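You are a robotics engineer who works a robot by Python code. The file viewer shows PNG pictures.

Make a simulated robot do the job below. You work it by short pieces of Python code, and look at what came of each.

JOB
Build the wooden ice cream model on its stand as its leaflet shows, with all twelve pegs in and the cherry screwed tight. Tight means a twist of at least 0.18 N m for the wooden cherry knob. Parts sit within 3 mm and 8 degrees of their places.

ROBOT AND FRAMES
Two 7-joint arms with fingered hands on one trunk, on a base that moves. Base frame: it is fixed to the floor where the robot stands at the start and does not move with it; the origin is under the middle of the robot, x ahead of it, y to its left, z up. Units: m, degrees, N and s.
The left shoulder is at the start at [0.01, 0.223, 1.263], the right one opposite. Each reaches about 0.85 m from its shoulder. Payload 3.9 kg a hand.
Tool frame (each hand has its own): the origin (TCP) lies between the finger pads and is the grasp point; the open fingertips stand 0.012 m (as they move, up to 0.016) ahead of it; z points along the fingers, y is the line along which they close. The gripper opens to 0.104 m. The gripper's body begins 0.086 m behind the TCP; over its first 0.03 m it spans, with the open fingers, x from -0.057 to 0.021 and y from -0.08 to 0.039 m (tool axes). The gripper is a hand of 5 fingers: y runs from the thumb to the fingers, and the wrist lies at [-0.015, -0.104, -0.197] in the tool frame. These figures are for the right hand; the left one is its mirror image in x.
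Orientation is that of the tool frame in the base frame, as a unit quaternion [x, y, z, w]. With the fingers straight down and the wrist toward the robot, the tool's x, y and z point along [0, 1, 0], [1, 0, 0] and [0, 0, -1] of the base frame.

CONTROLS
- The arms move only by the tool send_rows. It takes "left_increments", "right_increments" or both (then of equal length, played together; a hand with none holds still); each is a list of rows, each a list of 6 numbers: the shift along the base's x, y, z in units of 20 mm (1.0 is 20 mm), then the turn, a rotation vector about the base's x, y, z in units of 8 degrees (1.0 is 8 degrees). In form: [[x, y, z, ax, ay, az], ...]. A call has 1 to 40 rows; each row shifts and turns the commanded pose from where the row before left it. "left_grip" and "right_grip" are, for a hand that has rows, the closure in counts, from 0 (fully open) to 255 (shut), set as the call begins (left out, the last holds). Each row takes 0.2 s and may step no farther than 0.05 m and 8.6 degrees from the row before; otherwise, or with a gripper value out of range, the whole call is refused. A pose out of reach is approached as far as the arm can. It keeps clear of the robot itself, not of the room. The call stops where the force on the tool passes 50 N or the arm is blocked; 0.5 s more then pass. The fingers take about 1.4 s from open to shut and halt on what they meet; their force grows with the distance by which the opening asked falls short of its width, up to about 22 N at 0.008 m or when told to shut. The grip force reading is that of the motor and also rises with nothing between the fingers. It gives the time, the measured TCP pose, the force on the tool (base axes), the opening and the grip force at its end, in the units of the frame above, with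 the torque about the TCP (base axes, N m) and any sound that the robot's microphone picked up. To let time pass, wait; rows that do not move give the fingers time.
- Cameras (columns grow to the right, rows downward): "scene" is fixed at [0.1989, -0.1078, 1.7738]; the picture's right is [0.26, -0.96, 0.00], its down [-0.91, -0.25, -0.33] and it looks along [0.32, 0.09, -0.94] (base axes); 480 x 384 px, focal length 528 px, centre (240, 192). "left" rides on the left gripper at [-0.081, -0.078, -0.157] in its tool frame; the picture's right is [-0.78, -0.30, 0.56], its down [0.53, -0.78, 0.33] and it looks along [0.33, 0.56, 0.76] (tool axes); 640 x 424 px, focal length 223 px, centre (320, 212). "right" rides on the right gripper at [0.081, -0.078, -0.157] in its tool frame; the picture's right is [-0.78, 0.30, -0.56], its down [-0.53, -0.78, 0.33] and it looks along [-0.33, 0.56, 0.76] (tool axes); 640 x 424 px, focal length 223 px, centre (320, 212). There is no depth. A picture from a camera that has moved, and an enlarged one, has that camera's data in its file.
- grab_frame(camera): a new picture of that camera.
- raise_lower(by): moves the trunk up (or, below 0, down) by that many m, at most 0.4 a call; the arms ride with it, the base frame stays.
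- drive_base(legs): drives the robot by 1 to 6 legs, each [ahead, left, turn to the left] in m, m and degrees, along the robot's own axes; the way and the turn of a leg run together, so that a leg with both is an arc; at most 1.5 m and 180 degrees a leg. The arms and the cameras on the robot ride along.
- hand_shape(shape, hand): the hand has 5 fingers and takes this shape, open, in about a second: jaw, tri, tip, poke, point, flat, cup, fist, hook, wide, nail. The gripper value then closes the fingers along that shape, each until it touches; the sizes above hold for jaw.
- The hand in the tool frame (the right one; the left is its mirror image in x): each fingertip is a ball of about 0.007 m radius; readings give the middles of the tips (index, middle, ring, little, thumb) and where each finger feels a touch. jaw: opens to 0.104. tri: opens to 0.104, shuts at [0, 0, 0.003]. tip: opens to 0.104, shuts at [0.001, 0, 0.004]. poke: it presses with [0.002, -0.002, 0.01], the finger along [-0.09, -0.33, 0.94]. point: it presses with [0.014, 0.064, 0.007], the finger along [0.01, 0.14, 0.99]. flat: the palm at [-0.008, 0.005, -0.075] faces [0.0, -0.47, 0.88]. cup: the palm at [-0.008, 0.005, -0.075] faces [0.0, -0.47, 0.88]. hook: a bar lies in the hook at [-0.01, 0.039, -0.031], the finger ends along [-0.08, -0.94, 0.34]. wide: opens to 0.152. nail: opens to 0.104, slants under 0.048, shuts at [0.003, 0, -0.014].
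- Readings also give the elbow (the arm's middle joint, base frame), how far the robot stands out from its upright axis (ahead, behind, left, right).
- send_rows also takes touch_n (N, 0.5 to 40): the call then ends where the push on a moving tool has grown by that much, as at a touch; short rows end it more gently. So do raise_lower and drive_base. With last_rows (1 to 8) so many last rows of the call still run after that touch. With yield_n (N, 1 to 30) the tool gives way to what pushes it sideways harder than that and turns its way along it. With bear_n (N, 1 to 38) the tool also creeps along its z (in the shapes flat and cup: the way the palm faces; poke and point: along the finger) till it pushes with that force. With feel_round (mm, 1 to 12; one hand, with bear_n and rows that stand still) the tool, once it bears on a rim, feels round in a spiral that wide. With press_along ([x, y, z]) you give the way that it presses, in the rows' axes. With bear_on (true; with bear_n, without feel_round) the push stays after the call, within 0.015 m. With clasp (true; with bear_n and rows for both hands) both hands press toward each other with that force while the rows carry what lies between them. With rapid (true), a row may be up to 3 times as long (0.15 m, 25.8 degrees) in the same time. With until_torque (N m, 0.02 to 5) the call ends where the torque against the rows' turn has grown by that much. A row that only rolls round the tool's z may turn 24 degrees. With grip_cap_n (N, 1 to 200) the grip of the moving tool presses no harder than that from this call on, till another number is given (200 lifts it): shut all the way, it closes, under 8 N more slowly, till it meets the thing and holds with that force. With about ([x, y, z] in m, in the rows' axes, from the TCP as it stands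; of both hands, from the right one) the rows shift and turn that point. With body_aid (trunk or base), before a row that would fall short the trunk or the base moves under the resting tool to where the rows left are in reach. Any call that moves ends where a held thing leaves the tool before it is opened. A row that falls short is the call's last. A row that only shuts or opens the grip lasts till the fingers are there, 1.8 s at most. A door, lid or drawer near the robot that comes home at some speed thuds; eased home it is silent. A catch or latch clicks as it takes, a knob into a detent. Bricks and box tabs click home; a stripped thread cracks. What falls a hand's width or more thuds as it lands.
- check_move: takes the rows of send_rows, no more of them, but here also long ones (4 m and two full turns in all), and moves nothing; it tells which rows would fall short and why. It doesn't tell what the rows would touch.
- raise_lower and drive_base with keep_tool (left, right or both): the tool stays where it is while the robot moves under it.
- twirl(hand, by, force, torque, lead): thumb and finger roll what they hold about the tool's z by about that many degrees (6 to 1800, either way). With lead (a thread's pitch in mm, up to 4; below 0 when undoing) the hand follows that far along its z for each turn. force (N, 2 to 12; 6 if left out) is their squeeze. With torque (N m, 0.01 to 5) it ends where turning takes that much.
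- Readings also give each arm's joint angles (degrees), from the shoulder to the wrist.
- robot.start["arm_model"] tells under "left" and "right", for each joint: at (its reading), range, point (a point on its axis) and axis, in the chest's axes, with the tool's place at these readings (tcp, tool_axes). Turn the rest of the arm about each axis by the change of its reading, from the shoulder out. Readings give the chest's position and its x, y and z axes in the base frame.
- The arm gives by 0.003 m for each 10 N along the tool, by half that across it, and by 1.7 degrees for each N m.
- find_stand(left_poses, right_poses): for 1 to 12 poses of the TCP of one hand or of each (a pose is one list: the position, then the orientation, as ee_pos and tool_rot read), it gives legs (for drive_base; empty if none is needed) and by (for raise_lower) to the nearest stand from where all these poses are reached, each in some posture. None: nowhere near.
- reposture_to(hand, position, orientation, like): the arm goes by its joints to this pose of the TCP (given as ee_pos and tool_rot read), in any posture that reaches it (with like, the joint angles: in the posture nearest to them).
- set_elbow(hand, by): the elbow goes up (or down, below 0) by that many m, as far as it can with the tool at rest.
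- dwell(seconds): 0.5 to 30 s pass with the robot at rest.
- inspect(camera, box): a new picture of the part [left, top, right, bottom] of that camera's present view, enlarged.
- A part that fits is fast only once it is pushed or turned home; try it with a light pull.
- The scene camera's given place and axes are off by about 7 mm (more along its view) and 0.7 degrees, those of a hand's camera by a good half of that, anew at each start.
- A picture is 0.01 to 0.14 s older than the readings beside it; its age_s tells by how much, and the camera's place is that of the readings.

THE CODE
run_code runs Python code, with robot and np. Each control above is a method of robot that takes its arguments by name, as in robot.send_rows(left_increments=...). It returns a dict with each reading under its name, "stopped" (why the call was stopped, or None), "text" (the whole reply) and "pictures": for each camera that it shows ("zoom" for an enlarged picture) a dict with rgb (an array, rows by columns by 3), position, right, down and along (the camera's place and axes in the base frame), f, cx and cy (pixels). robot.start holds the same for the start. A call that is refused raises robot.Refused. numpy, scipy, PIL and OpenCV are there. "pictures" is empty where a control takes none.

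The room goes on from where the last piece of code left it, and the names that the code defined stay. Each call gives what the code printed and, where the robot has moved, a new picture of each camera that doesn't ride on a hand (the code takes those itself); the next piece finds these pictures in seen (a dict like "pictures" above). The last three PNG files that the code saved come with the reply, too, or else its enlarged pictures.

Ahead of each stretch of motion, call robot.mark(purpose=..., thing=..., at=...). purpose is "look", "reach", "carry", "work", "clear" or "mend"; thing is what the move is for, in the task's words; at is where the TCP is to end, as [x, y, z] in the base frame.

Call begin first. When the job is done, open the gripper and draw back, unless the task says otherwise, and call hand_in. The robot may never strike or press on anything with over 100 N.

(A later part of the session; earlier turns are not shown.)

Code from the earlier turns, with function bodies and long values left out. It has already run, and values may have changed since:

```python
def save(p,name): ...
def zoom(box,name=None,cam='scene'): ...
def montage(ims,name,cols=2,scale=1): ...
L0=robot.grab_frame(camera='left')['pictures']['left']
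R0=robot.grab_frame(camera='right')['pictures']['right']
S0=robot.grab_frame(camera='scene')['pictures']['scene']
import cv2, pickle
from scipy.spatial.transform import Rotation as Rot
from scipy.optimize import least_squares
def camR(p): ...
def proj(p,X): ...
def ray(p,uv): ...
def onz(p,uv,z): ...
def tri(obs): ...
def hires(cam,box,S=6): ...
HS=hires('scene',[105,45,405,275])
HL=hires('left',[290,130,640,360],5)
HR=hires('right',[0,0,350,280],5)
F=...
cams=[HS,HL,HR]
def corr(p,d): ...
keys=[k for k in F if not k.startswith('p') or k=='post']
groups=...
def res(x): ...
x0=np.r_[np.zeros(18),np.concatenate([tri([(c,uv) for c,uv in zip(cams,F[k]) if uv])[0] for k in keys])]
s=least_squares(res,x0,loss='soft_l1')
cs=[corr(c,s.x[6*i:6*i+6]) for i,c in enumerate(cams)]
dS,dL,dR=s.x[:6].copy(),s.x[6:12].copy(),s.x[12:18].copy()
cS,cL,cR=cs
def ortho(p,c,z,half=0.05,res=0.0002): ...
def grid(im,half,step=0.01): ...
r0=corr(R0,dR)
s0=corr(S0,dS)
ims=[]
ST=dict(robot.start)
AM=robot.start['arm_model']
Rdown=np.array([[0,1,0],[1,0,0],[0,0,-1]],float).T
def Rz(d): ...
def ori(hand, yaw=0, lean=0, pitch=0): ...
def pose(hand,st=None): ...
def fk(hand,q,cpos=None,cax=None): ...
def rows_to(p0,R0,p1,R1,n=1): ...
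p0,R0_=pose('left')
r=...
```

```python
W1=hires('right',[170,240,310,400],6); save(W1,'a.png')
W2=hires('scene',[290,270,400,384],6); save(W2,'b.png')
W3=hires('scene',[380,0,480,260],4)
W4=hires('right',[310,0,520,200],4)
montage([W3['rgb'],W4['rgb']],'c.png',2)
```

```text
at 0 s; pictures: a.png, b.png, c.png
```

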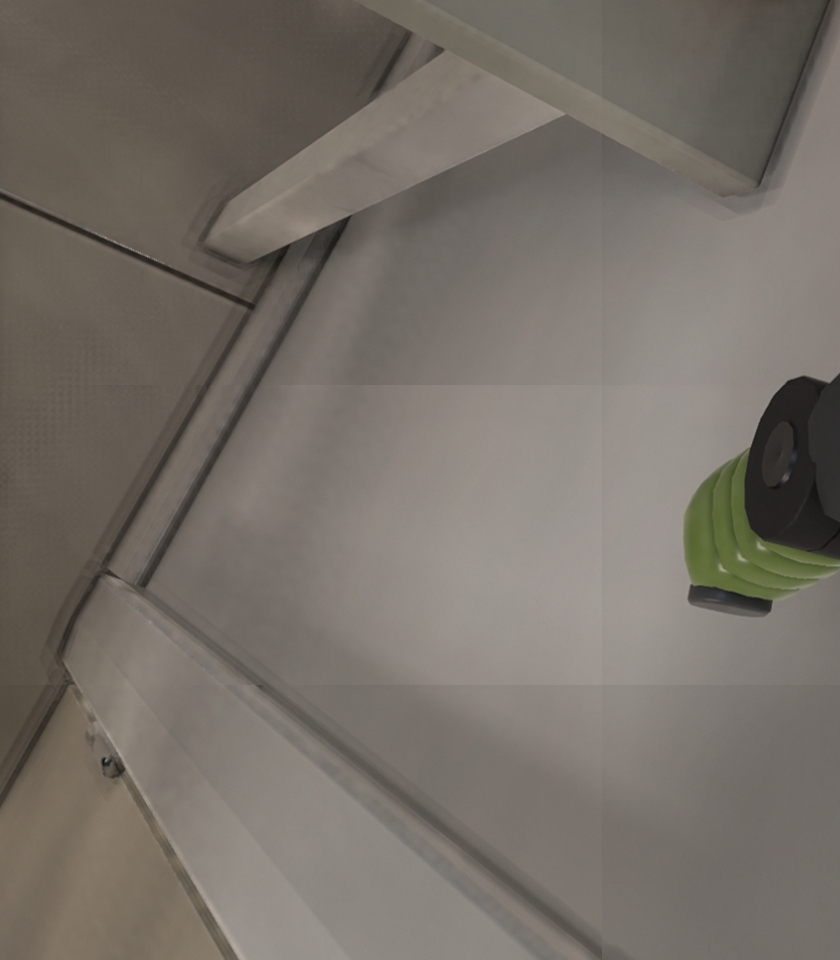

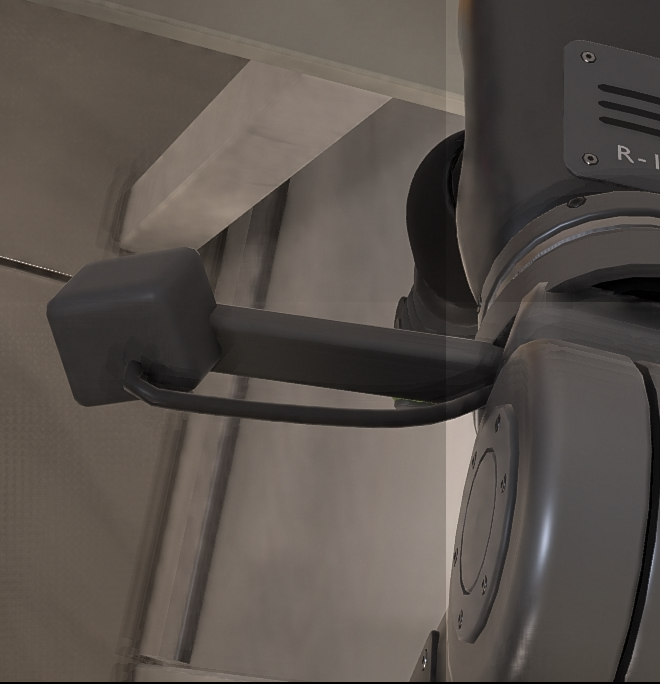

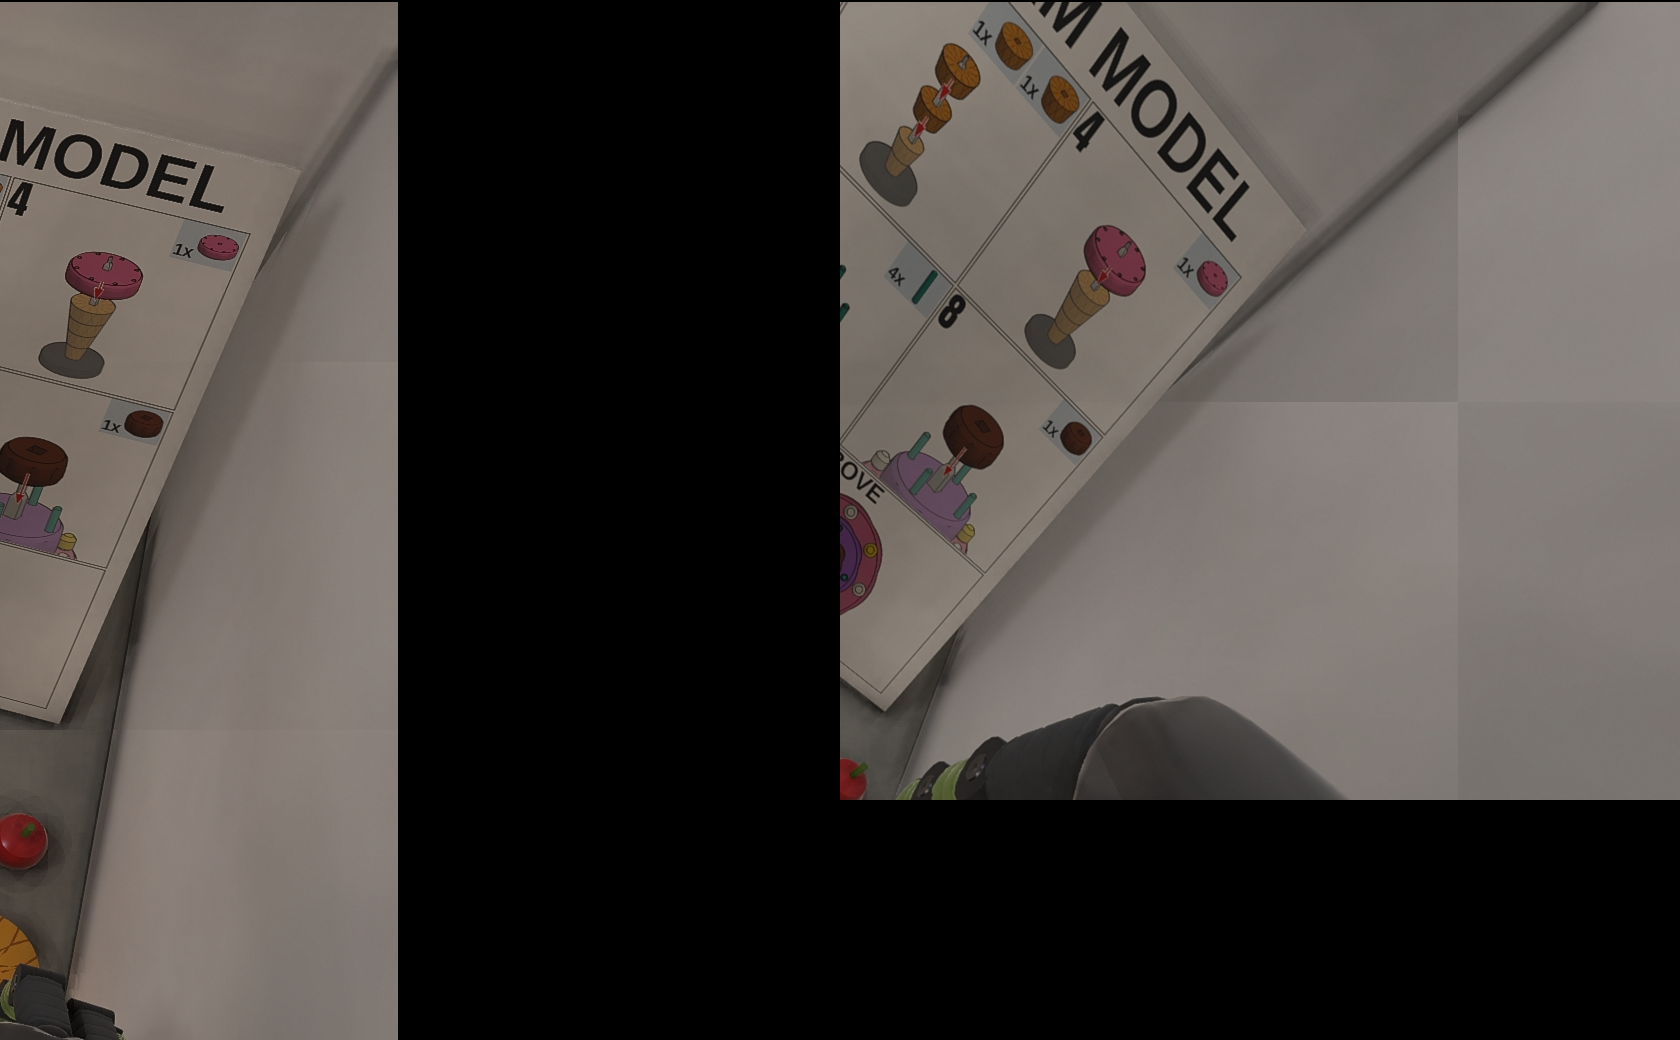

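```python
w1=corr(W1,dR); w2=corr(W2,dS); w3=corr(W3,dS); w4=corr(W4,dR)
print('skirt floor',onz(w1,(255,306),0),onz(w1,(108,568),0),onz(w2,(186,420),0),onz(w2,(140,655),0))
print('skirt top at frame',tri([(w1,(143,586)),(w2,(188,664))]))
print('leg foot',tri([(w1,(205,245)),(w2,(120,247))]))
# vertical lines: azimuth
def az(p,uv):
    d=ray(p,uv); return p['position'][:2],d[:2]/np.linalg.norm(d[:2])
def isect(a,b):
    t=np.linalg.solve(np.c_[a[1],-b[1]],b[0]-a[0]); return a[0]+t[0]*a[1]
for u3 in [(395,62),(300,205),(265,262)]:
    print([isect(az(w3,u3),az(w4,(u-840,v))).round(3) for u,v in [(1590,8),(1460,122),(1200,360)]])
for u3 in [(395,62),(300,205)]:
    o,d=az(w3,u3); print([ (o+d*(x-o[0])/d[0]).round(3) for x in (0.78,0.8,0.82,0.84)])
for u,v in [(1590,8),(1460,122)]:
    o,d=az(w4,(u-840,v)); print([ (o+d*(x-o[0])/d[0]).round(3) for x in (0.78,0.8,0.82,0.84)])
print('table back',onz(cS,(500,8),0.78),onz(s0,(250/2.5,68/2.5),0.78),onz(s0,(480/2.5,112/2.5),0.78))
for uv in [(605,955),(260,686)]:
    o,d=az(w1,uv); print('frame/wall line',o,d)
```

```text
skirt floor [ 0.40726512 -0.32764871  0.        ] [ 0.2266554  -0.33025729  0.        ] [ 0.35134005 -0.32885184  0.        ] [ 0.22806145 -0.33118501  0.        ]
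skirt top at frame (array([ 0.22799451, -0.34236664,  0.09666593]), [np.float64(0.0010097711013796061), np.float64(0.0010097711013795701)])
leg foot (array([ 0.43005443, -0.27321212,  0.0080911 ]), [np.float64(0.0003702744804980165), np.float64(0.00037027448049785523)])
[array([ 0.822, -0.339]), array([ 0.806, -0.333]), array([ 0.827, -0.341])]
[array([ 0.827, -0.341]), array([ 0.81 , -0.335]), array([ 0.832, -0.342])]
[array([ 0.811, -0.336]), array([ 0.795, -0.33 ]), array([ 0.815, -0.337])]
[array([ 0.78 , -0.324]), array([ 0.8  , -0.331]), array([ 0.82 , -0.338]), array([ 0.84 , -0.346])]
[array([ 0.78 , -0.324]), array([ 0.8  , -0.331]), array([ 0.82 , -0.338]), array([ 0.84 , -0.345])]
[array([ 0.78 , -0.327]), array([ 0.8  , -0.333]), array([ 0.82 , -0.339]), array([ 0.84 , -0.345])]
[array([ 0.78 , -0.326]), array([ 0.8  , -0.332]), array([ 0.82 , -0.338]), array([ 0.84 , -0.343])]
table back [0.81381296 0.18062119 0.78      ] [0.81055103 0.38584808 0.78      ] [0.81965756 0.17397348 0.78      ]
frame/wall line [ 0.26973139 -0.17621195] [-0.25623148 -0.96661545]
frame/wall line [ 0.26973139 -0.17621195] [-0.26080593 -0.96539125]
at 0 s; pictures: none, as the robot has not moved
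```

```python
def jac_fk(hand,q,cpos,cax=None):
    m=AM[hand]; R=np.eye(3); t=np.zeros(3); pts=[];axs=[]
    for i in range(7):
        p=np.array(m['point'][i]); a=np.array(m['axis'][i]); a=a/np.linalg.norm(a)
        pts.append(R@p+t); axs.append(R@a)
        Ri=cv2.Rodrigues(a*np.radians(q[i]-m['at'][i]))[0]
        t=R@(p-Ri@p)+t; R=R@Ri
    tcp=R@np.array(m['tcp'])+t; Rt=R@np.array(m['tool_axes']).T
    C=np.eye(3) if cax is None else np.array(cax).T
    pts=np.array(pts)@C.T+cpos; axs=np.array(axs)@C.T; tcp=C@tcp+cpos; Rt=C@Rt
    J=np.r_[np.cross(axs,tcp-pts).T,axs.T]
    return tcp,Rt,pts,J
def ikstep(hand,q,p,R,cpos,cax=None,it=30):
    rg=np.array(AM[hand]['range']); q=np.array(q,float)
    for _ in range(it):
        t,Rt,pts,J=jac_fk(hand,q,cpos,cax)
        e=np.r_[p-t,0.3*cv2.Rodrigues(R@Rt.T)[0].ravel()]; J=J.copy(); J[3:]*=0.3
        if np.linalg.norm(e)<1e-4: break
        free=np.ones(7,bool)
        for k in range(3):
            Jf=J*free; dq=np.degrees(Jf.T@np.linalg.solve(Jf@Jf.T+1e-4*np.eye(6),e))
            bad=((q+dq<rg[:,0])|(q+dq>rg[:,1]))&free&((q<=rg[:,0]+1e-6)|(q>=rg[:,1]-1e-6))
            if not bad.any(): break
            free&=~bad
        dq*=min(1,15/np.abs(dq).max()); q=np.clip(q+dq,rg[:,0],rg[:,1])
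    return q,np.linalg.norm(e),pts
def simpath(hand,q,poses,cpos,cax=None,n=12):
    p0,R0,_,_=jac_fk(hand,q,cpos,cax)
    for nm,p,R in poses:
        rv=Rot.from_matrix(R@R0.T).as_rotvec(); ymin=9
        for k in range(1,n+1):
            q,e,pts=ikstep(hand,q,p0+(np.array(p)-p0)*k/n,Rot.from_rotvec(rv*k/n).as_matrix()@R0,cpos,cax); ymin=min(ymin,pts[3,1])
        print(f'{nm:8s} err {e:.4f} q',q.round(0),'elbow',pts[3].round(3),'wrist',pts[5].round(3),'min y',round(ymin,3))
        p0,R0=np.array(p),R
    return q
posesR=[('s1',(0.436,-0.188,0.80),ori('right',-45,27)),('top',(0.475,0,1.035),ori('right',-45,27)),('down',(0.475,0,0.81),ori('right',-45,27)),
('s3up',(0.476,-0.288,0.87),ori('right',-120,27)),('s3',(0.476,-0.288,0.80),ori('right',-120,27)),('top',(0.475,0,1.035),ori('right',-36,27)),
('pegfar',(0.566,-0.199,0.81),ori('right',0,0)),('peg',(0.43,0,0.97),ori('right',0,0)),('peg2',(0.52,0,0.97),ori('right',0,0)),('cherry',(0.547,-0.297,0.795),ori('right',0,-25)),('cherry',(0.547,-0.297,0.795),ori('right',-135,0)),('ctop',(0.475,0,1.02),ori('right',-20,0))]
for b in [(0.05,0.13),(0.05,0.17)]:
    print(b); simpath('right',ST['right_joint angles'],posesR,np.array(ST['chest position'])+[b[0],b[1],0])
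posesL=[('s4',(0.624,0.174,0.80),ori('left',20,27)),('top',(0.475,0,1.035),ori('left',20,27)),('down',(0.475,0,0.90),ori('left',20,27)),('pink',(0.488,0.164,0.80),ori('left',0,20)),('purple',(0.723,0.183,0.80),ori('left',20,25)),('brown',(0.573,0.059,0.80),ori('left',0,20)),('hold',(0.475,0,0.88),ori('left',-20,70))]
print('left');simpath('left',ST['left_joint angles'],posesL,np.array(ST['chest position'])+[0.05,0.14,0])
```

```text
(0.05, 0.13)
s1       err 0.0000 q [ -9. -12.  28. 113.   8. -56.  20.] elbow [ 0.028 -0.036  0.942] wrist [ 0.289 -0.187  0.969] min y -0.142
top      err 0.0000 q [ 11. -23. -10. 133. -35. -98.  40.] elbow [0.137 0.039 0.972] wrist [3.280e-01 1.000e-03 1.204e+00] min y -0.022
down     err 0.0000 q [-10. -14.  -6. 109. -28. -57.  58.] elbow [ 0.027 -0.009  0.948] wrist [0.328 0.001 0.979] min y -0.009
s3up     err 0.0000 q [ 19. -18.  28.  98. -62. -81.  96.] elbow [ 0.181 -0.003  0.971] wrist [ 0.439 -0.146  1.039] min y -0.003
s3       err 0.0001 q [ 16. -16.  29.  88. -61. -74. 106.] elbow [ 0.167 -0.012  0.963] wrist [ 0.439 -0.146  0.969] min y -0.012
top      err 0.0000 q [ 12. -23.  -5. 134. -26. -99.  30.] elbow [0.143 0.037 0.973] wrist [ 0.33  -0.022  1.204] min y 0.003
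pegfar   err 0.0000 q [ 16.  11.  10.  86.  15. -66. -11.] elbow [ 0.168 -0.157  0.959] wrist [ 0.462 -0.214  1.007] min y -0.157
peg      err 0.0000 q [   7.   -7.  -14.  133.  -13. -104.    6.] elbow [ 0.123 -0.048  0.944] wrist [ 0.326 -0.015  1.167] min y -0.149
peg2     err 0.0001 q [ 20.  -8.  -9. 115. -10. -99.   5.] elbow [ 0.192 -0.046  0.965] wrist [ 0.416 -0.015  1.167] min y -0.048
cherry   err 0.0000 q [ 11.  18.   4.  85.  -3. -58.  -9.] elbow [ 0.142 -0.194  0.962] wrist [ 0.443 -0.227  0.98 ] min y -0.194
cherry   err 0.0001 q [ 54.   4.  36.  25. -59. -94. 119.] elbow [ 0.334 -0.128  1.083] wrist [ 0.61  -0.213  0.992] min y -0.167
ctop     err 0.0000 q [  19.  -23.  -10.  124.  -38. -107.    7.] elbow [0.177 0.039 0.985] wrist [0.372 0.022 1.217] min y -0.08
(0.05, 0.17)
s1       err 0.0000 q [ -7.  -8.  33. 110.  14. -58.  16.] elbow [ 0.04  -0.018  0.938] wrist [ 0.289 -0.187  0.969] min y -0.104
top      err 0.0000 q [ 12. -23.  -1. 135. -30. -99.  33.] elbow [0.147 0.076 0.973] wrist [3.280e-01 1.000e-03 1.204e+00] min y -0.006
down     err 0.0000 q [-10. -17.   3. 110. -21. -54.  46.] elbow [0.03  0.043 0.951] wrist [0.328 0.001 0.979] min y 0.043
s3up     err 0.0000 q [ 22. -16.  35.  97. -61. -77.  91.] elbow [0.198 0.027 0.975] wrist [ 0.439 -0.146  1.039] min y 0.027
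s3       err 0.0001 q [ 19. -14.  37.  86. -61. -69. 101.] elbow [0.184 0.017 0.967] wrist [ 0.439 -0.146  0.969] min y 0.017
top      err 0.0000 q [  14.  -22.    4.  136.  -20. -101.   24.] elbow [0.156 0.069 0.973] wrist [ 0.33  -0.022  1.204] min y 0.035
pegfar   err 0.0000 q [ 17.  11.  16.  82.  17. -67. -19.] elbow [ 0.176 -0.123  0.964] wrist [ 0.462 -0.214  1.007] min y -0.123
peg      err 0.0000 q [   7.   -6.   -5.  134.   -8. -105.   -0.] elbow [ 0.122 -0.016  0.943] wrist [ 0.326 -0.015  1.167] min y -0.114
peg2     err 0.0001 q [ 20.  -6.  -3. 116.  -7. -99.  -0.] elbow [ 0.191 -0.017  0.964] wrist [ 0.416 -0.015  1.167] min y -0.017
cherry   err 0.0000 q [ 12.  18.  10.  81.   1. -55. -17.] elbow [ 0.148 -0.158  0.965] wrist [ 0.443 -0.227  0.98 ] min y -0.158
cherry   err 0.0009 q [ 61.  12.  39.   7. -63. -87. 124.] elbow [ 0.346 -0.136  1.123] wrist [ 0.609 -0.212  0.993] min y -0.136
ctop     err 0.2518 q [ 85. -15.  27.   2. -51. -86.  37.] elbow [0.381 0.023 1.256] wrist [0.671 0.106 1.224] min y -0.13
left
s4       err 0.0000 q [ 43.  18. -68.  71.  11. -47.  95.] elbow [0.284 0.446 1.036] wrist [0.491 0.235 0.969] min y 0.446
top      err 0.0000 q [  53.   -2.  -67.  105.   10. -103.  103.] elbow [0.326 0.333 1.071] wrist [0.342 0.061 1.204] min y 0.333
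down     err 0.0000 q [ 43.   2. -77.  95.   1. -85. 109.] elbow [0.287 0.356 1.025] wrist [0.342 0.061 1.069] min y 0.336
pink     err 0.0000 q [ 43.  31. -82.  98.  12. -53.  90.] elbow [0.261 0.514 1.05 ] wrist [0.384 0.246 0.98 ] min y 0.372
purple   err 0.0000 q [ 57.   3. -75.  32.  33. -30.  78.] elbow [0.341 0.361 1.09 ] wrist [0.592 0.238 0.972] min y 0.361
brown    err 0.0000 q [ 51.   8. -83.  69.  20. -47.  85.] elbow [0.317 0.391 1.059] wrist [0.469 0.141 0.98 ] min y 0.372
hold     err 0.0000 q [  60.   17. -109.   75.   59.   16.   84.] elbow [0.335 0.444 1.101] wrist [0.442 0.215 0.933] min y 0.403
at 0 s; pictures: none, as the robot has not moved
```

```python
zl=corr(zoom([425,235,485,295],cam='left'),dL)
zs=corr(zoom([190,155,260,215]),dS)
ims=[grid(ortho(zl,(0.4746,-0.0008),0.992,0.0125,0.00005),0.0125,0.005),grid(ortho(zs,(0.4746,-0.0008),0.992,0.0125,0.00005),0.0125,0.005),
 grid(ortho(cS,(0.4746,-0.0008),0.792,0.0625,0.00025),0.0625),grid(ortho(cL,(0.4746,-0.0008),0.792,0.0625,0.00025),0.0625),grid(ortho(cR,(0.4746,-0.0008),0.792,0.0625,0.00025),0.0625),
 grid(ortho(cS,(0.488,0.164),0.814,0.0625,0.00025),0.0625),grid(ortho(cL,(0.488,0.164),0.814,0.0625,0.00025),0.0625),grid(ortho(cR,(0.488,0.164),0.814,0.0625,0.00025),0.0625),grid(ortho(cL,(0.723,0.183),0.81,0.0625,0.00025),0.0625)]
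montage(ims,'a.png',3)
montage([zl['rgb'],zs['rgb']],'b.png',2,1.4)
```

```text
at 0 s; pictures: a.png, b.png
```

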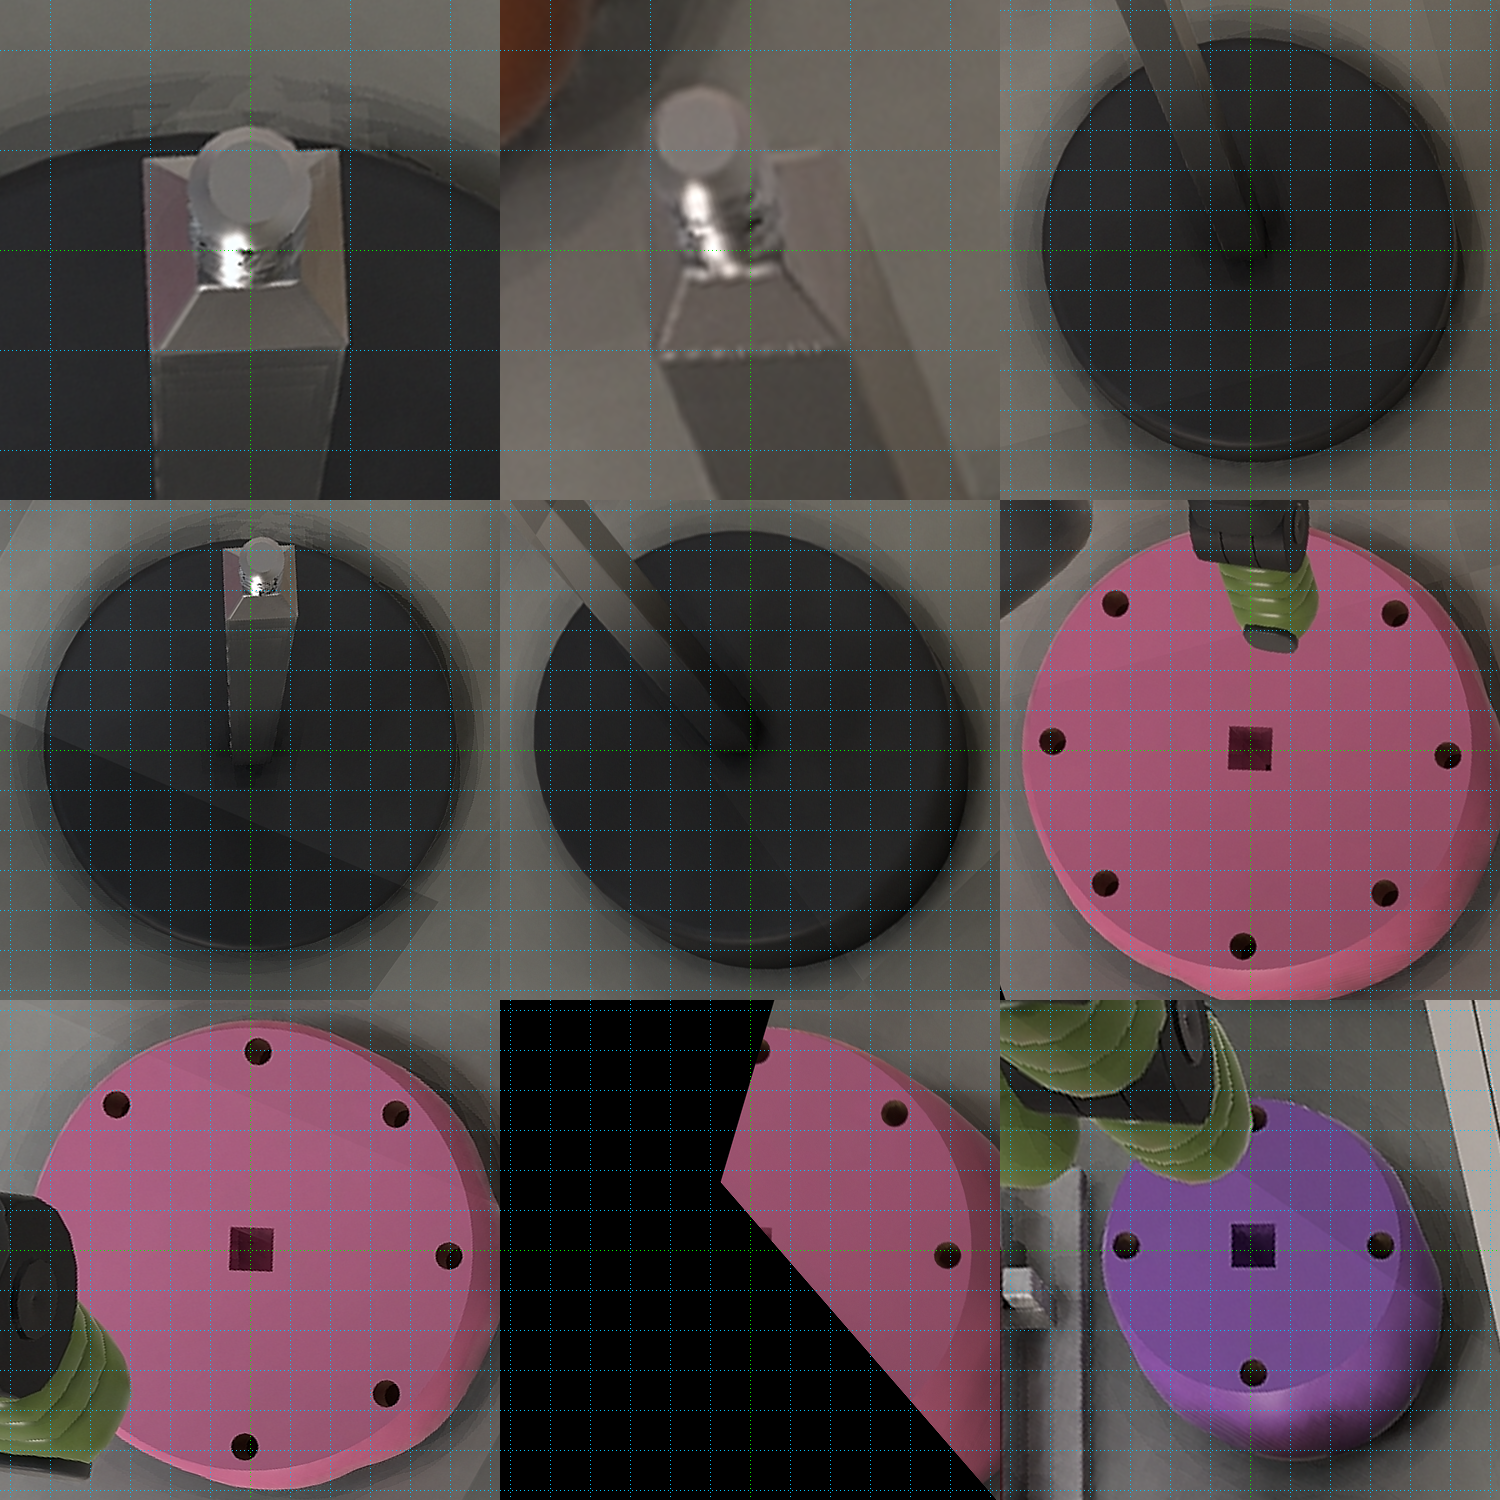

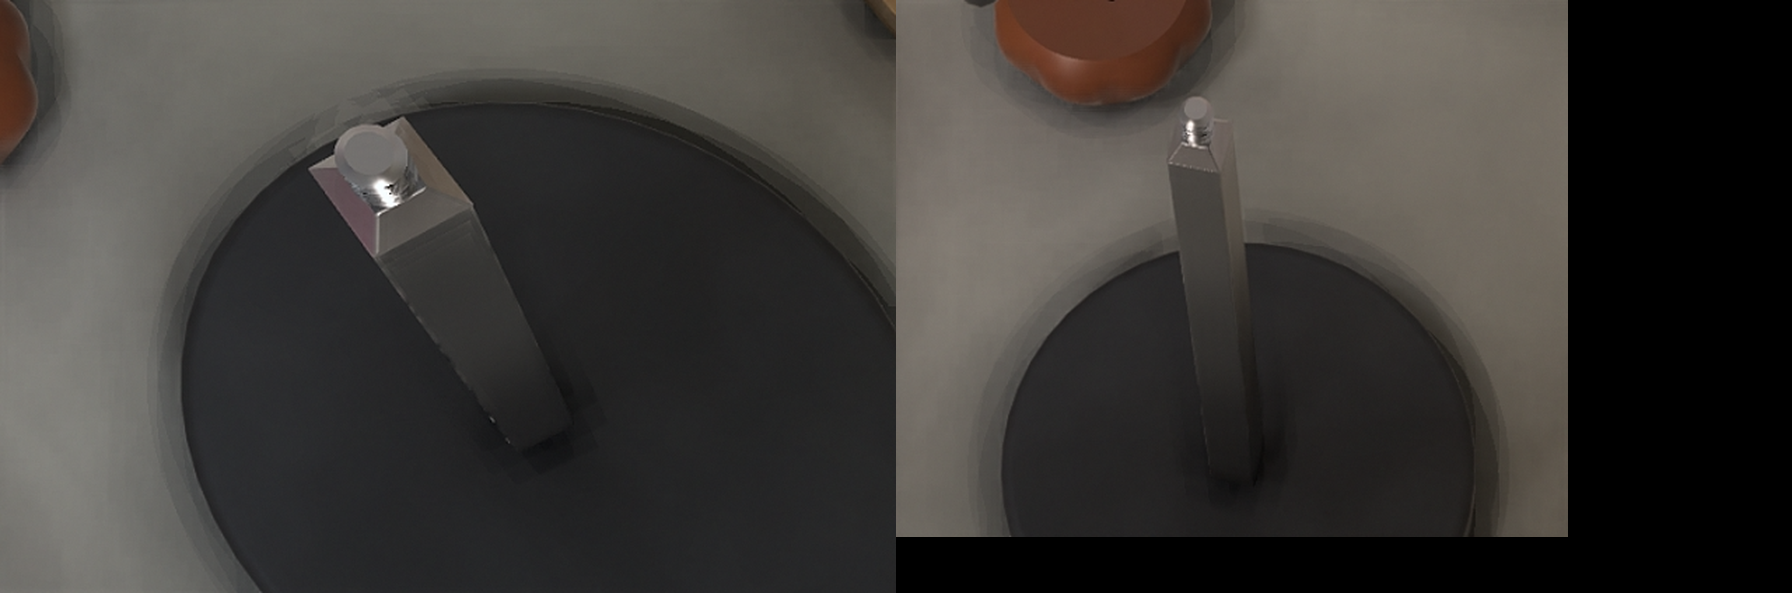

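```python
HS2=hires('scene',[190,0,460,185],5)
LF=hires('left',[260,0,640,250],4); RF=hires('right',[120,0,440,190],4)
Pl=np.array([tri([(c,uv) for c,uv in zip(cs,F[k]) if uv])[0] for k in ['l1','l2','l3','l4','l5']]+[[0.7720,-0.311,1.044]])
cl=Pl[:5].mean(0); nl=np.linalg.svd(Pl[:5]-cl)[2][2]; nl*=np.sign(nl[2]); print(nl,(Pl-cl)@nl)
def onplane(p,uv,c,n):
    d=ray(p,uv); return p['position']+d*((c-p['position'])@n)/(d@n)
def basis(n):
    a=np.cross(n,[0,1,0.]); a/=np.linalg.norm(a); return a,np.cross(n,a)
def patch(p,X,n,half,res):
    a,b=basis(n); k=int(round(half/res)); g=np.arange(-k,k+1)*res
    P=X+g[None,:,None]*a+g[:,None,None]*b
    q=(P.reshape(-1,3)-p['position'])@camR(p).T
    if q[:,2].min()<0.02: return None
    uv=(np.c_[p['f']*q[:,0]/q[:,2]+p['cx'],p['f']*q[:,1]/q[:,2]+p['cy']]-0.5).astype(np.float32)
    H,W=p['rgb'].shape[:2]
    if uv.min()<2 or uv[:,0].max()>W-3 or uv[:,1].max()>H-3: return None
    if 'gray' not in p: p['gray']=cv2.cvtColor(p['rgb'],cv2.COLOR_RGB2GRAY).astype(np.float32)
    m=2*k+1
    return cv2.GaussianBlur(cv2.remap(p['gray'],uv[:,0].reshape(m,m),uv[:,1].reshape(m,m),cv2.INTER_LINEAR),(0,0),1.0)
def match(ref,new,X,n,half=0.008,search=0.005,res=0.0002,thr=0.85):
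    A=patch(ref,X,n,half,res); B=patch(new,X,n,half+search,res)
    if A is None or B is None: return None
    C=cv2.matchTemplate(B,A,cv2.TM_CCOEFF_NORMED); i,j=np.unravel_index(C.argmax(),C.shape)
    if C[i,j]<thr or min(i,j)==0 or max(i,j)==C.shape[0]-1: return None
    di=0.5*(C[i-1,j]-C[i+1,j])/(C[i-1,j]-2*C[i,j]+C[i+1,j]); dj=0.5*(C[i,j-1]-C[i,j+1])/(C[i,j-1]-2*C[i,j]+C[i,j+1])
    a,b=basis(n); k=(C.shape[0]-1)/2
    return proj(new,X+(j+dj-k)*res*a+(i+di-k)*res*b)[0],C[i,j]
CAL={'scene':dS.copy(),'left':dL.copy(),'right':dR.copy()}
def C_(p): return corr(p,CAL[p['cam']])
FE={}  # name -> dict(ref,uv,X,n,grp)
c2=C_(HS2); g=cv2.cvtColor(HS2['rgb'],cv2.COLOR_RGB2GRAY)
pts=cv2.goodFeaturesToTrack(cv2.GaussianBlur(g,(0,0),1.5),200,0.02,55,blockSize=15)[:,0]+0.5
for i,uv in enumerate(pts):
    X=onplane(c2,uv,cl,nl)
    if -0.295<X[1]<0.092 and 0.80<X[2]<1.02: FE[f'L{i}']=dict(ref=HS2,uv=uv,X=X,n=nl,grp='leaf',half=0.009)
up=np.array([0,0,1.])
def addflat(name,ref,X,grp,half=0.006):
    X=np.array(X,float); FE[name]=dict(ref=ref,uv=proj(C_(ref),X)[0],X=X,n=up,grp=grp,half=half)
for nm,c,rad in [('s1',(0.4357,-0.188),0.012),('s2',(0.439,-0.1145),0.016),('s3',(0.476,-0.288),0.02)]:
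    for k in range(6):
        addflat(f'{nm}_{k}',HS,(c[0]+rad*np.cos(k*np.pi/3),c[1]+rad*np.sin(k*np.pi/3),0.81),'slice',0.0045)
for k in range(6): addflat(f's4_{k}',HL,(0.6237+0.022*np.cos(k*np.pi/3),0.1737+0.022*np.sin(k*np.pi/3),0.81),'slice',0.008)
for k in range(1,8):
    a=np.radians(-2+45*k); addflat(f'pink_{k}',HS,(0.4885+0.0495*np.cos(a),0.164+0.0495*np.sin(a),0.814),'pink',0.0045)
addflat('brown_0',HS,(0.573,0.059,0.808),'brown',0.009)
print(len(FE))
VIEWS=[]; gone=set()
def addview(p,pid=None,search=0.005):
    c=C_(p); obs={}
    for k,f in FE.items():
        if k.split('_')[0] in gone: continue
        if f['ref'] is p: continue
        if 'cref' not in f['ref'] or f['ref']['cver']!=CALVER: f['ref']['cref']=C_(f['ref']); f['ref']['cver']=CALVER
        cr=f['ref']['cref']; X=onplane(cr,f['uv'],f['X'],f['n'])
        m=match(cr,c,X,f['n'],f['half'],search,thr=0.85)
        if m: obs[k]=m[0]
    VIEWS.append(dict(p={k:v for k,v in p.items() if k not in('rgb','gray','cref')},obs=obs,pid=pid if pid is not None else len(VIEWS)))
    return len(obs)
CALVER=0
for p,pid in [(HL,'L0'),(LF,'L0'),(HR,'R0'),(RF,'R0'),(HS,'S')]: print(addview(p,pid))
```

```text
[-0.85964592  0.01341786  0.51071406] [-3.53987963e-04  3.73177748e-04  2.05336898e-04 -2.20180997e-04
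 -4.34568540e-06 -2.05287792e-03]
103
35
64
56
55
51
at 0 s; pictures: 116_zoom.png, 117_zoom.png, 118_zoom.png
```

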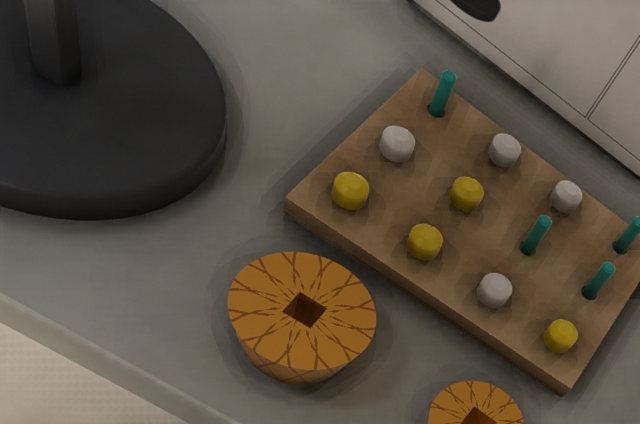

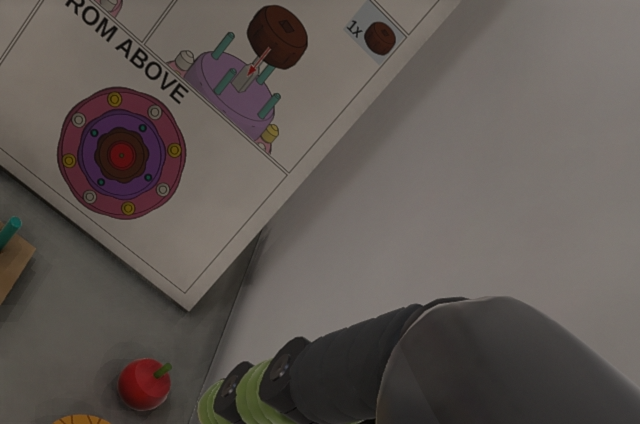

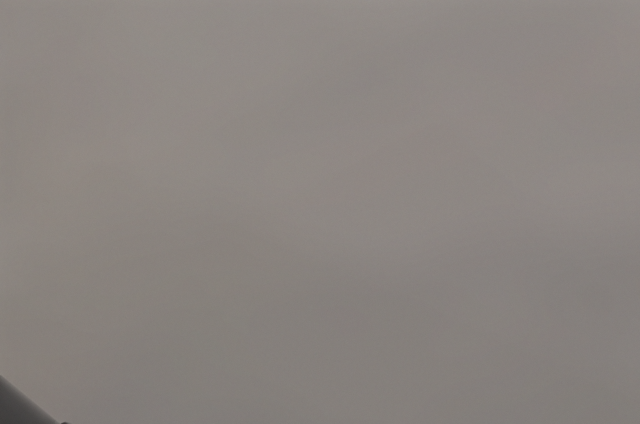

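```python
MAN=[]  # manual obs: (name, picture, uv, pid)
for k in ['T1','T2','T3','T4','B2','B3','post','pu1','pu2','cht']:
    for c,uv,pid in zip(cams,F[k],['S','L0','R0']):
        if uv: MAN.append((k,{a:b for a,b in c.items() if a not in('rgb','gray','cref')},np.array(uv,float),pid))
PTS={}; POSED={}
from scipy.sparse import lil_matrix
def BA(verbose=True,sp=0.0004,sr=0.05):
    global CALVER
    obs=[]
    for v in VIEWS:
        for k,uv in v['obs'].items(): obs.append((k,v['p'],uv,v['pid'],0.5))
    used={o[0] for o in obs}
    for k in used:
        f=FE[k]; obs.append((k,f['ref'],f['uv'],f.get('pid','S' if f['ref']['cam']=='scene' else 'L0'),0.5))
    obs+=[(k,p,uv,pid,1.5) for k,p,uv,pid in MAN]
    names=sorted({o[0] for o in obs}); ni={k:i for i,k in enumerate(names)}
    pids=sorted({str(o[3]) for o in obs}); pi={k:i for i,k in enumerate(pids)}
    ci={'scene':0,'left':1,'right':2}
    I=np.array([ni[o[0]] for o in obs]); Pi=np.array([pi[str(o[3])] for o in obs]); Ci=np.array([ci[o[1]['cam']] for o in obs])
    pos=np.array([o[1]['position'] for o in obs]); Rm=np.array([camR(o[1]) for o in obs]); f=np.array([o[1]['f'] for o in obs])
    cxy=np.array([[o[1]['cx'],o[1]['cy']] for o in obs]); UV=np.array([o[2] for o in obs]); sg=np.array([o[4] for o in obs])
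    X0=np.array([FE[k]['X'] if k in FE else PTS.get(k,None) if k in PTS else tri([(C_(o[1]),o[2]) for o in obs if o[0]==k])[0] for k in names])
    grp={}
    for k in names:
        g=FE[k]['grp'] if k in FE else ('T' if k in('T1','T2','T3','T4') else None)
        if g: grp.setdefault(g,[]).append(ni[k])
    gl=[g for g in grp if g!='leaf']; nP=len(pids); o1=18+6*nP; o2=o1+3*len(names)
    x0=np.r_[CAL['scene'],CAL['left'],CAL['right'],np.zeros(6*nP),X0.ravel(),[X0[grp[g],2].mean() for g in gl],[nl[1]/nl[2],nl[0]/nl[2],0]]
    pri=np.r_[[0.006]*3,[np.radians(.6)]*3,([0.003]*3+[np.radians(.3)]*3)*2,np.concatenate([[1e-6]*6 if k=='S' else [sp]*3+[np.radians(sr)]*3 for k in pids])]
    def rs(x):
        d=x[:18].reshape(3,6)[Ci]+x[18:o1].reshape(-1,6)[Pi]; X=x[o1:o2].reshape(-1,3)
        q=np.einsum('nij,nj->ni',Rm,X[I]-pos)-d[:,:3]
        q=Rot.from_rotvec(d[:,3:]).inv().apply(q)
        e=(f[:,None]*q[:,:2]/q[:,2:]+cxy-UV)/sg[:,None]
        r=[e.ravel(),x[:o1]/pri]
        for j,g in enumerate(gl): r.append((X[grp[g],2]-x[o2+j])/0.0002)
        Y=X[grp['leaf']]-cl; r.append((Y[:,2]+x[-3]*Y[:,1]+x[-2]*Y[:,0]+x[-1])/0.0003)
        return np.concatenate(r)
    x=x0.copy(); n2=2*len(obs)
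    for it in range(8):
        r=rs(x); w=np.ones(len(r)); en=np.linalg.norm(r[:n2].reshape(-1,2),axis=1); w[:n2]=np.repeat(1/np.sqrt(1+(en/2)**2),2)
        J=np.array([(rs(x+np.eye(1,len(x),j)[0]*1e-6)-r)/1e-6 for j in range(len(x))]).T*w[:,None]
        H=J.T@J; dx=-np.linalg.solve(H+1e-3*np.eye(len(x)),J.T@(r*w)); x+=dx
        if np.abs(dx).max()<2e-5: break
    sd=np.sqrt(np.diag(np.linalg.inv(H+1e-3*np.eye(len(x)))))
    for k,i in ci.items(): CAL[k]=x[6*i:6*i+6].copy()
    for k,i in pi.items(): POSED[k]=x[18+6*i:24+6*i].copy()
    for k,i in ni.items():
        PTS[k]=x[o1+3*i:o1+3*i+3].copy()
        if k in FE: FE[k]['X']=PTS[k]
    CALVER+=1
    if verbose:
        print('median px',np.median(en*sg).round(2),'n',len(obs),'out',(en>5).sum())
        for k,i in ci.items(): print(k,(CAL[k][:3]*1e3).round(2),np.degrees(CAL[k][3:]).round(3),'sd',(sd[6*i:6*i+3]*1e3).round(2),np.degrees(sd[6*i+3:6*i+6]).round(3))
        print({g:round(x[o2+j],4) for j,g in enumerate(gl)},'post',PTS['post'].round(4),(sd[o1+3*ni['post']:][:3]*1e3).round(2))
        for k in pids[-8:]: print(' ',k,(POSED[k][:3]*1e3).round(2),np.degrees(POSED[k][3:]).round(3))
BA()

from scipy.spatial.transform import Slerp
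def upd(r,show=True):
    global ST
    for k,v in r.items():
        if k not in('pictures','text'): ST[k]=v
    if show:
        print('t',r.get('t'),'stopped:',r['stopped'])
        extra=[l for l in r['text'].split('\n') if l.split(':')[0] not in robot.start and not l.startswith('at ')]
        if extra: print('  ',' | '.join(extra))
    return r
def yawof(R): return np.degrees(np.arctan2(R[1,1],R[0,1]))
def show(h):
    p,R=pose(h); print(h,p.round(4),'yaw',yawof(R).round(2),'z',R[:,2].round(3),'F',ST[h+'_ft_force'],'T',ST[h+'_ft_torque'],'gap',ST[h+'_finger_gap'],'grip',ST[h+'_grasp_force'],'elbow',ST[h+'_elbow'])
def path(p0,R0,wps,v=0.035,w=7.0,n=None,rnd=0.03,ease=True):
    """smooth path through waypoints [(p,R)], corners rounded; returns poses per row"""
    P=np.array([p0]+[np.array(a,float) for a,b in wps]); Rs=[R0]+[b for a,b in wps]
    L=[max(np.linalg.norm(P[i+1]-P[i])/v,np.degrees(Rot.from_matrix(Rs[i+1]@Rs[i].T).magnitude())/w,1e-3) for i in range(len(wps))]
    T=np.r_[0,np.cumsum(L)]; tot=T[-1]
    sl=Slerp(T,Rot.from_matrix(np.array(Rs)))
    N=int(np.ceil(tot+(2 if ease and tot>1 else 0))) if n is None else n
    u=np.arange(1,N+1)/N
    if ease and N>=3:
        a=min(2.0/N,0.5); vm=1/(1-a)
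        u=np.where(u<a,vm*u*u/(2*a),np.where(u>1-a,1-vm*(1-u)**2/(2*a),vm*(u-a/2)))
    out=[]
    for s_ in u*tot:
        h=min(rnd/v,s_,tot-s_); ss=np.clip(s_+np.linspace(-h,h,9),0,tot)
        out.append((np.array([np.interp(ss,T,P[:,k]).mean() for k in range(3)]),sl(np.clip(s_,0,tot)).as_matrix()))
    return out
def torows(p0,R0,poses):
    rows=[]
    for p,R in poses:
        rows.append([float(a) for a in np.r_[(p-p0)/0.02,np.degrees(Rot.from_matrix(R@R0.T).as_rotvec())/8]]); p0,R0=p,R
    return rows
CMD={h:pose(h) for h in('left','right')}
def go(left=None,right=None,lg=None,rg=None,v=0.035,w=7.0,rnd=0.03,check=False,ease=True,hold=0,n=None,**kw):
    jobs={h:a for h,a in(('left',left),('right',right)) if a is not None}
    N=n or max(len(path(*CMD[h],a,v,w,None,rnd,ease)) for h,a in jobs.items())
    args={}; ends={}
    for h,a in jobs.items():
        ps=path(*CMD[h],a,v,w,N,rnd,ease); args[h+'_increments']=torows(*CMD[h],ps)+[[0.]*6]*hold; ends[h]=ps[-1]
    if check:
        r=robot.check_move(**args); print(N,r['text']); return r
    if lg is not None: args['left_grip']=int(lg)
    if rg is not None: args['right_grip']=int(rg)
    r=upd(robot.send_rows(**args,**kw))
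    for h in jobs:
        e=pose(h)[0]-ends[h][0]; er=np.degrees(Rot.from_matrix(pose(h)[1]@ends[h][1].T).as_rotvec())
        CMD[h]=ends[h] if (not r['stopped'] and not any(k in kw for k in('bear_n','yield_n'))) else pose(h)
        show(h); print('   off',(e*1e3).round(1),er.round(2))
    return r
def sync():
    for h in CMD: CMD[h]=pose(h)
save(HS,'a.png')
```

```text
median px 0.04 n 381 out 0
scene [ 7.14  6.69 -2.07] [-0.401 -0.582  0.112] sd [2.39 2.65 5.21] [0.17  0.136 0.193]
left [ 1.47 -3.53  2.64] [-0.074 -0.012 -0.179] sd [2.18 2.08 2.23] [0.173 0.157 0.176]
right [-3.16 -0.89 -4.17] [-0.042  0.207 -0.031] sd [2.06 2.34 2.16] [0.18  0.151 0.179]
{'T': np.float64(0.8182), 'brown': np.float64(0.8069), 'pink': np.float64(0.8129), 'slice': np.float64(0.809)} post [ 4.7570e-01 -6.0000e-04  1.0048e+00] [2.6  2.31 3.82]
  L0 [ 0.03 -0.06  0.05] [-0.002 -0.    -0.005]
  R0 [-0.06 -0.02 -0.07] [-0.001  0.006 -0.001]
  S [ 0.  0. -0.] [-0. -0.  0.]
at 0 s; pictures: a.png
```

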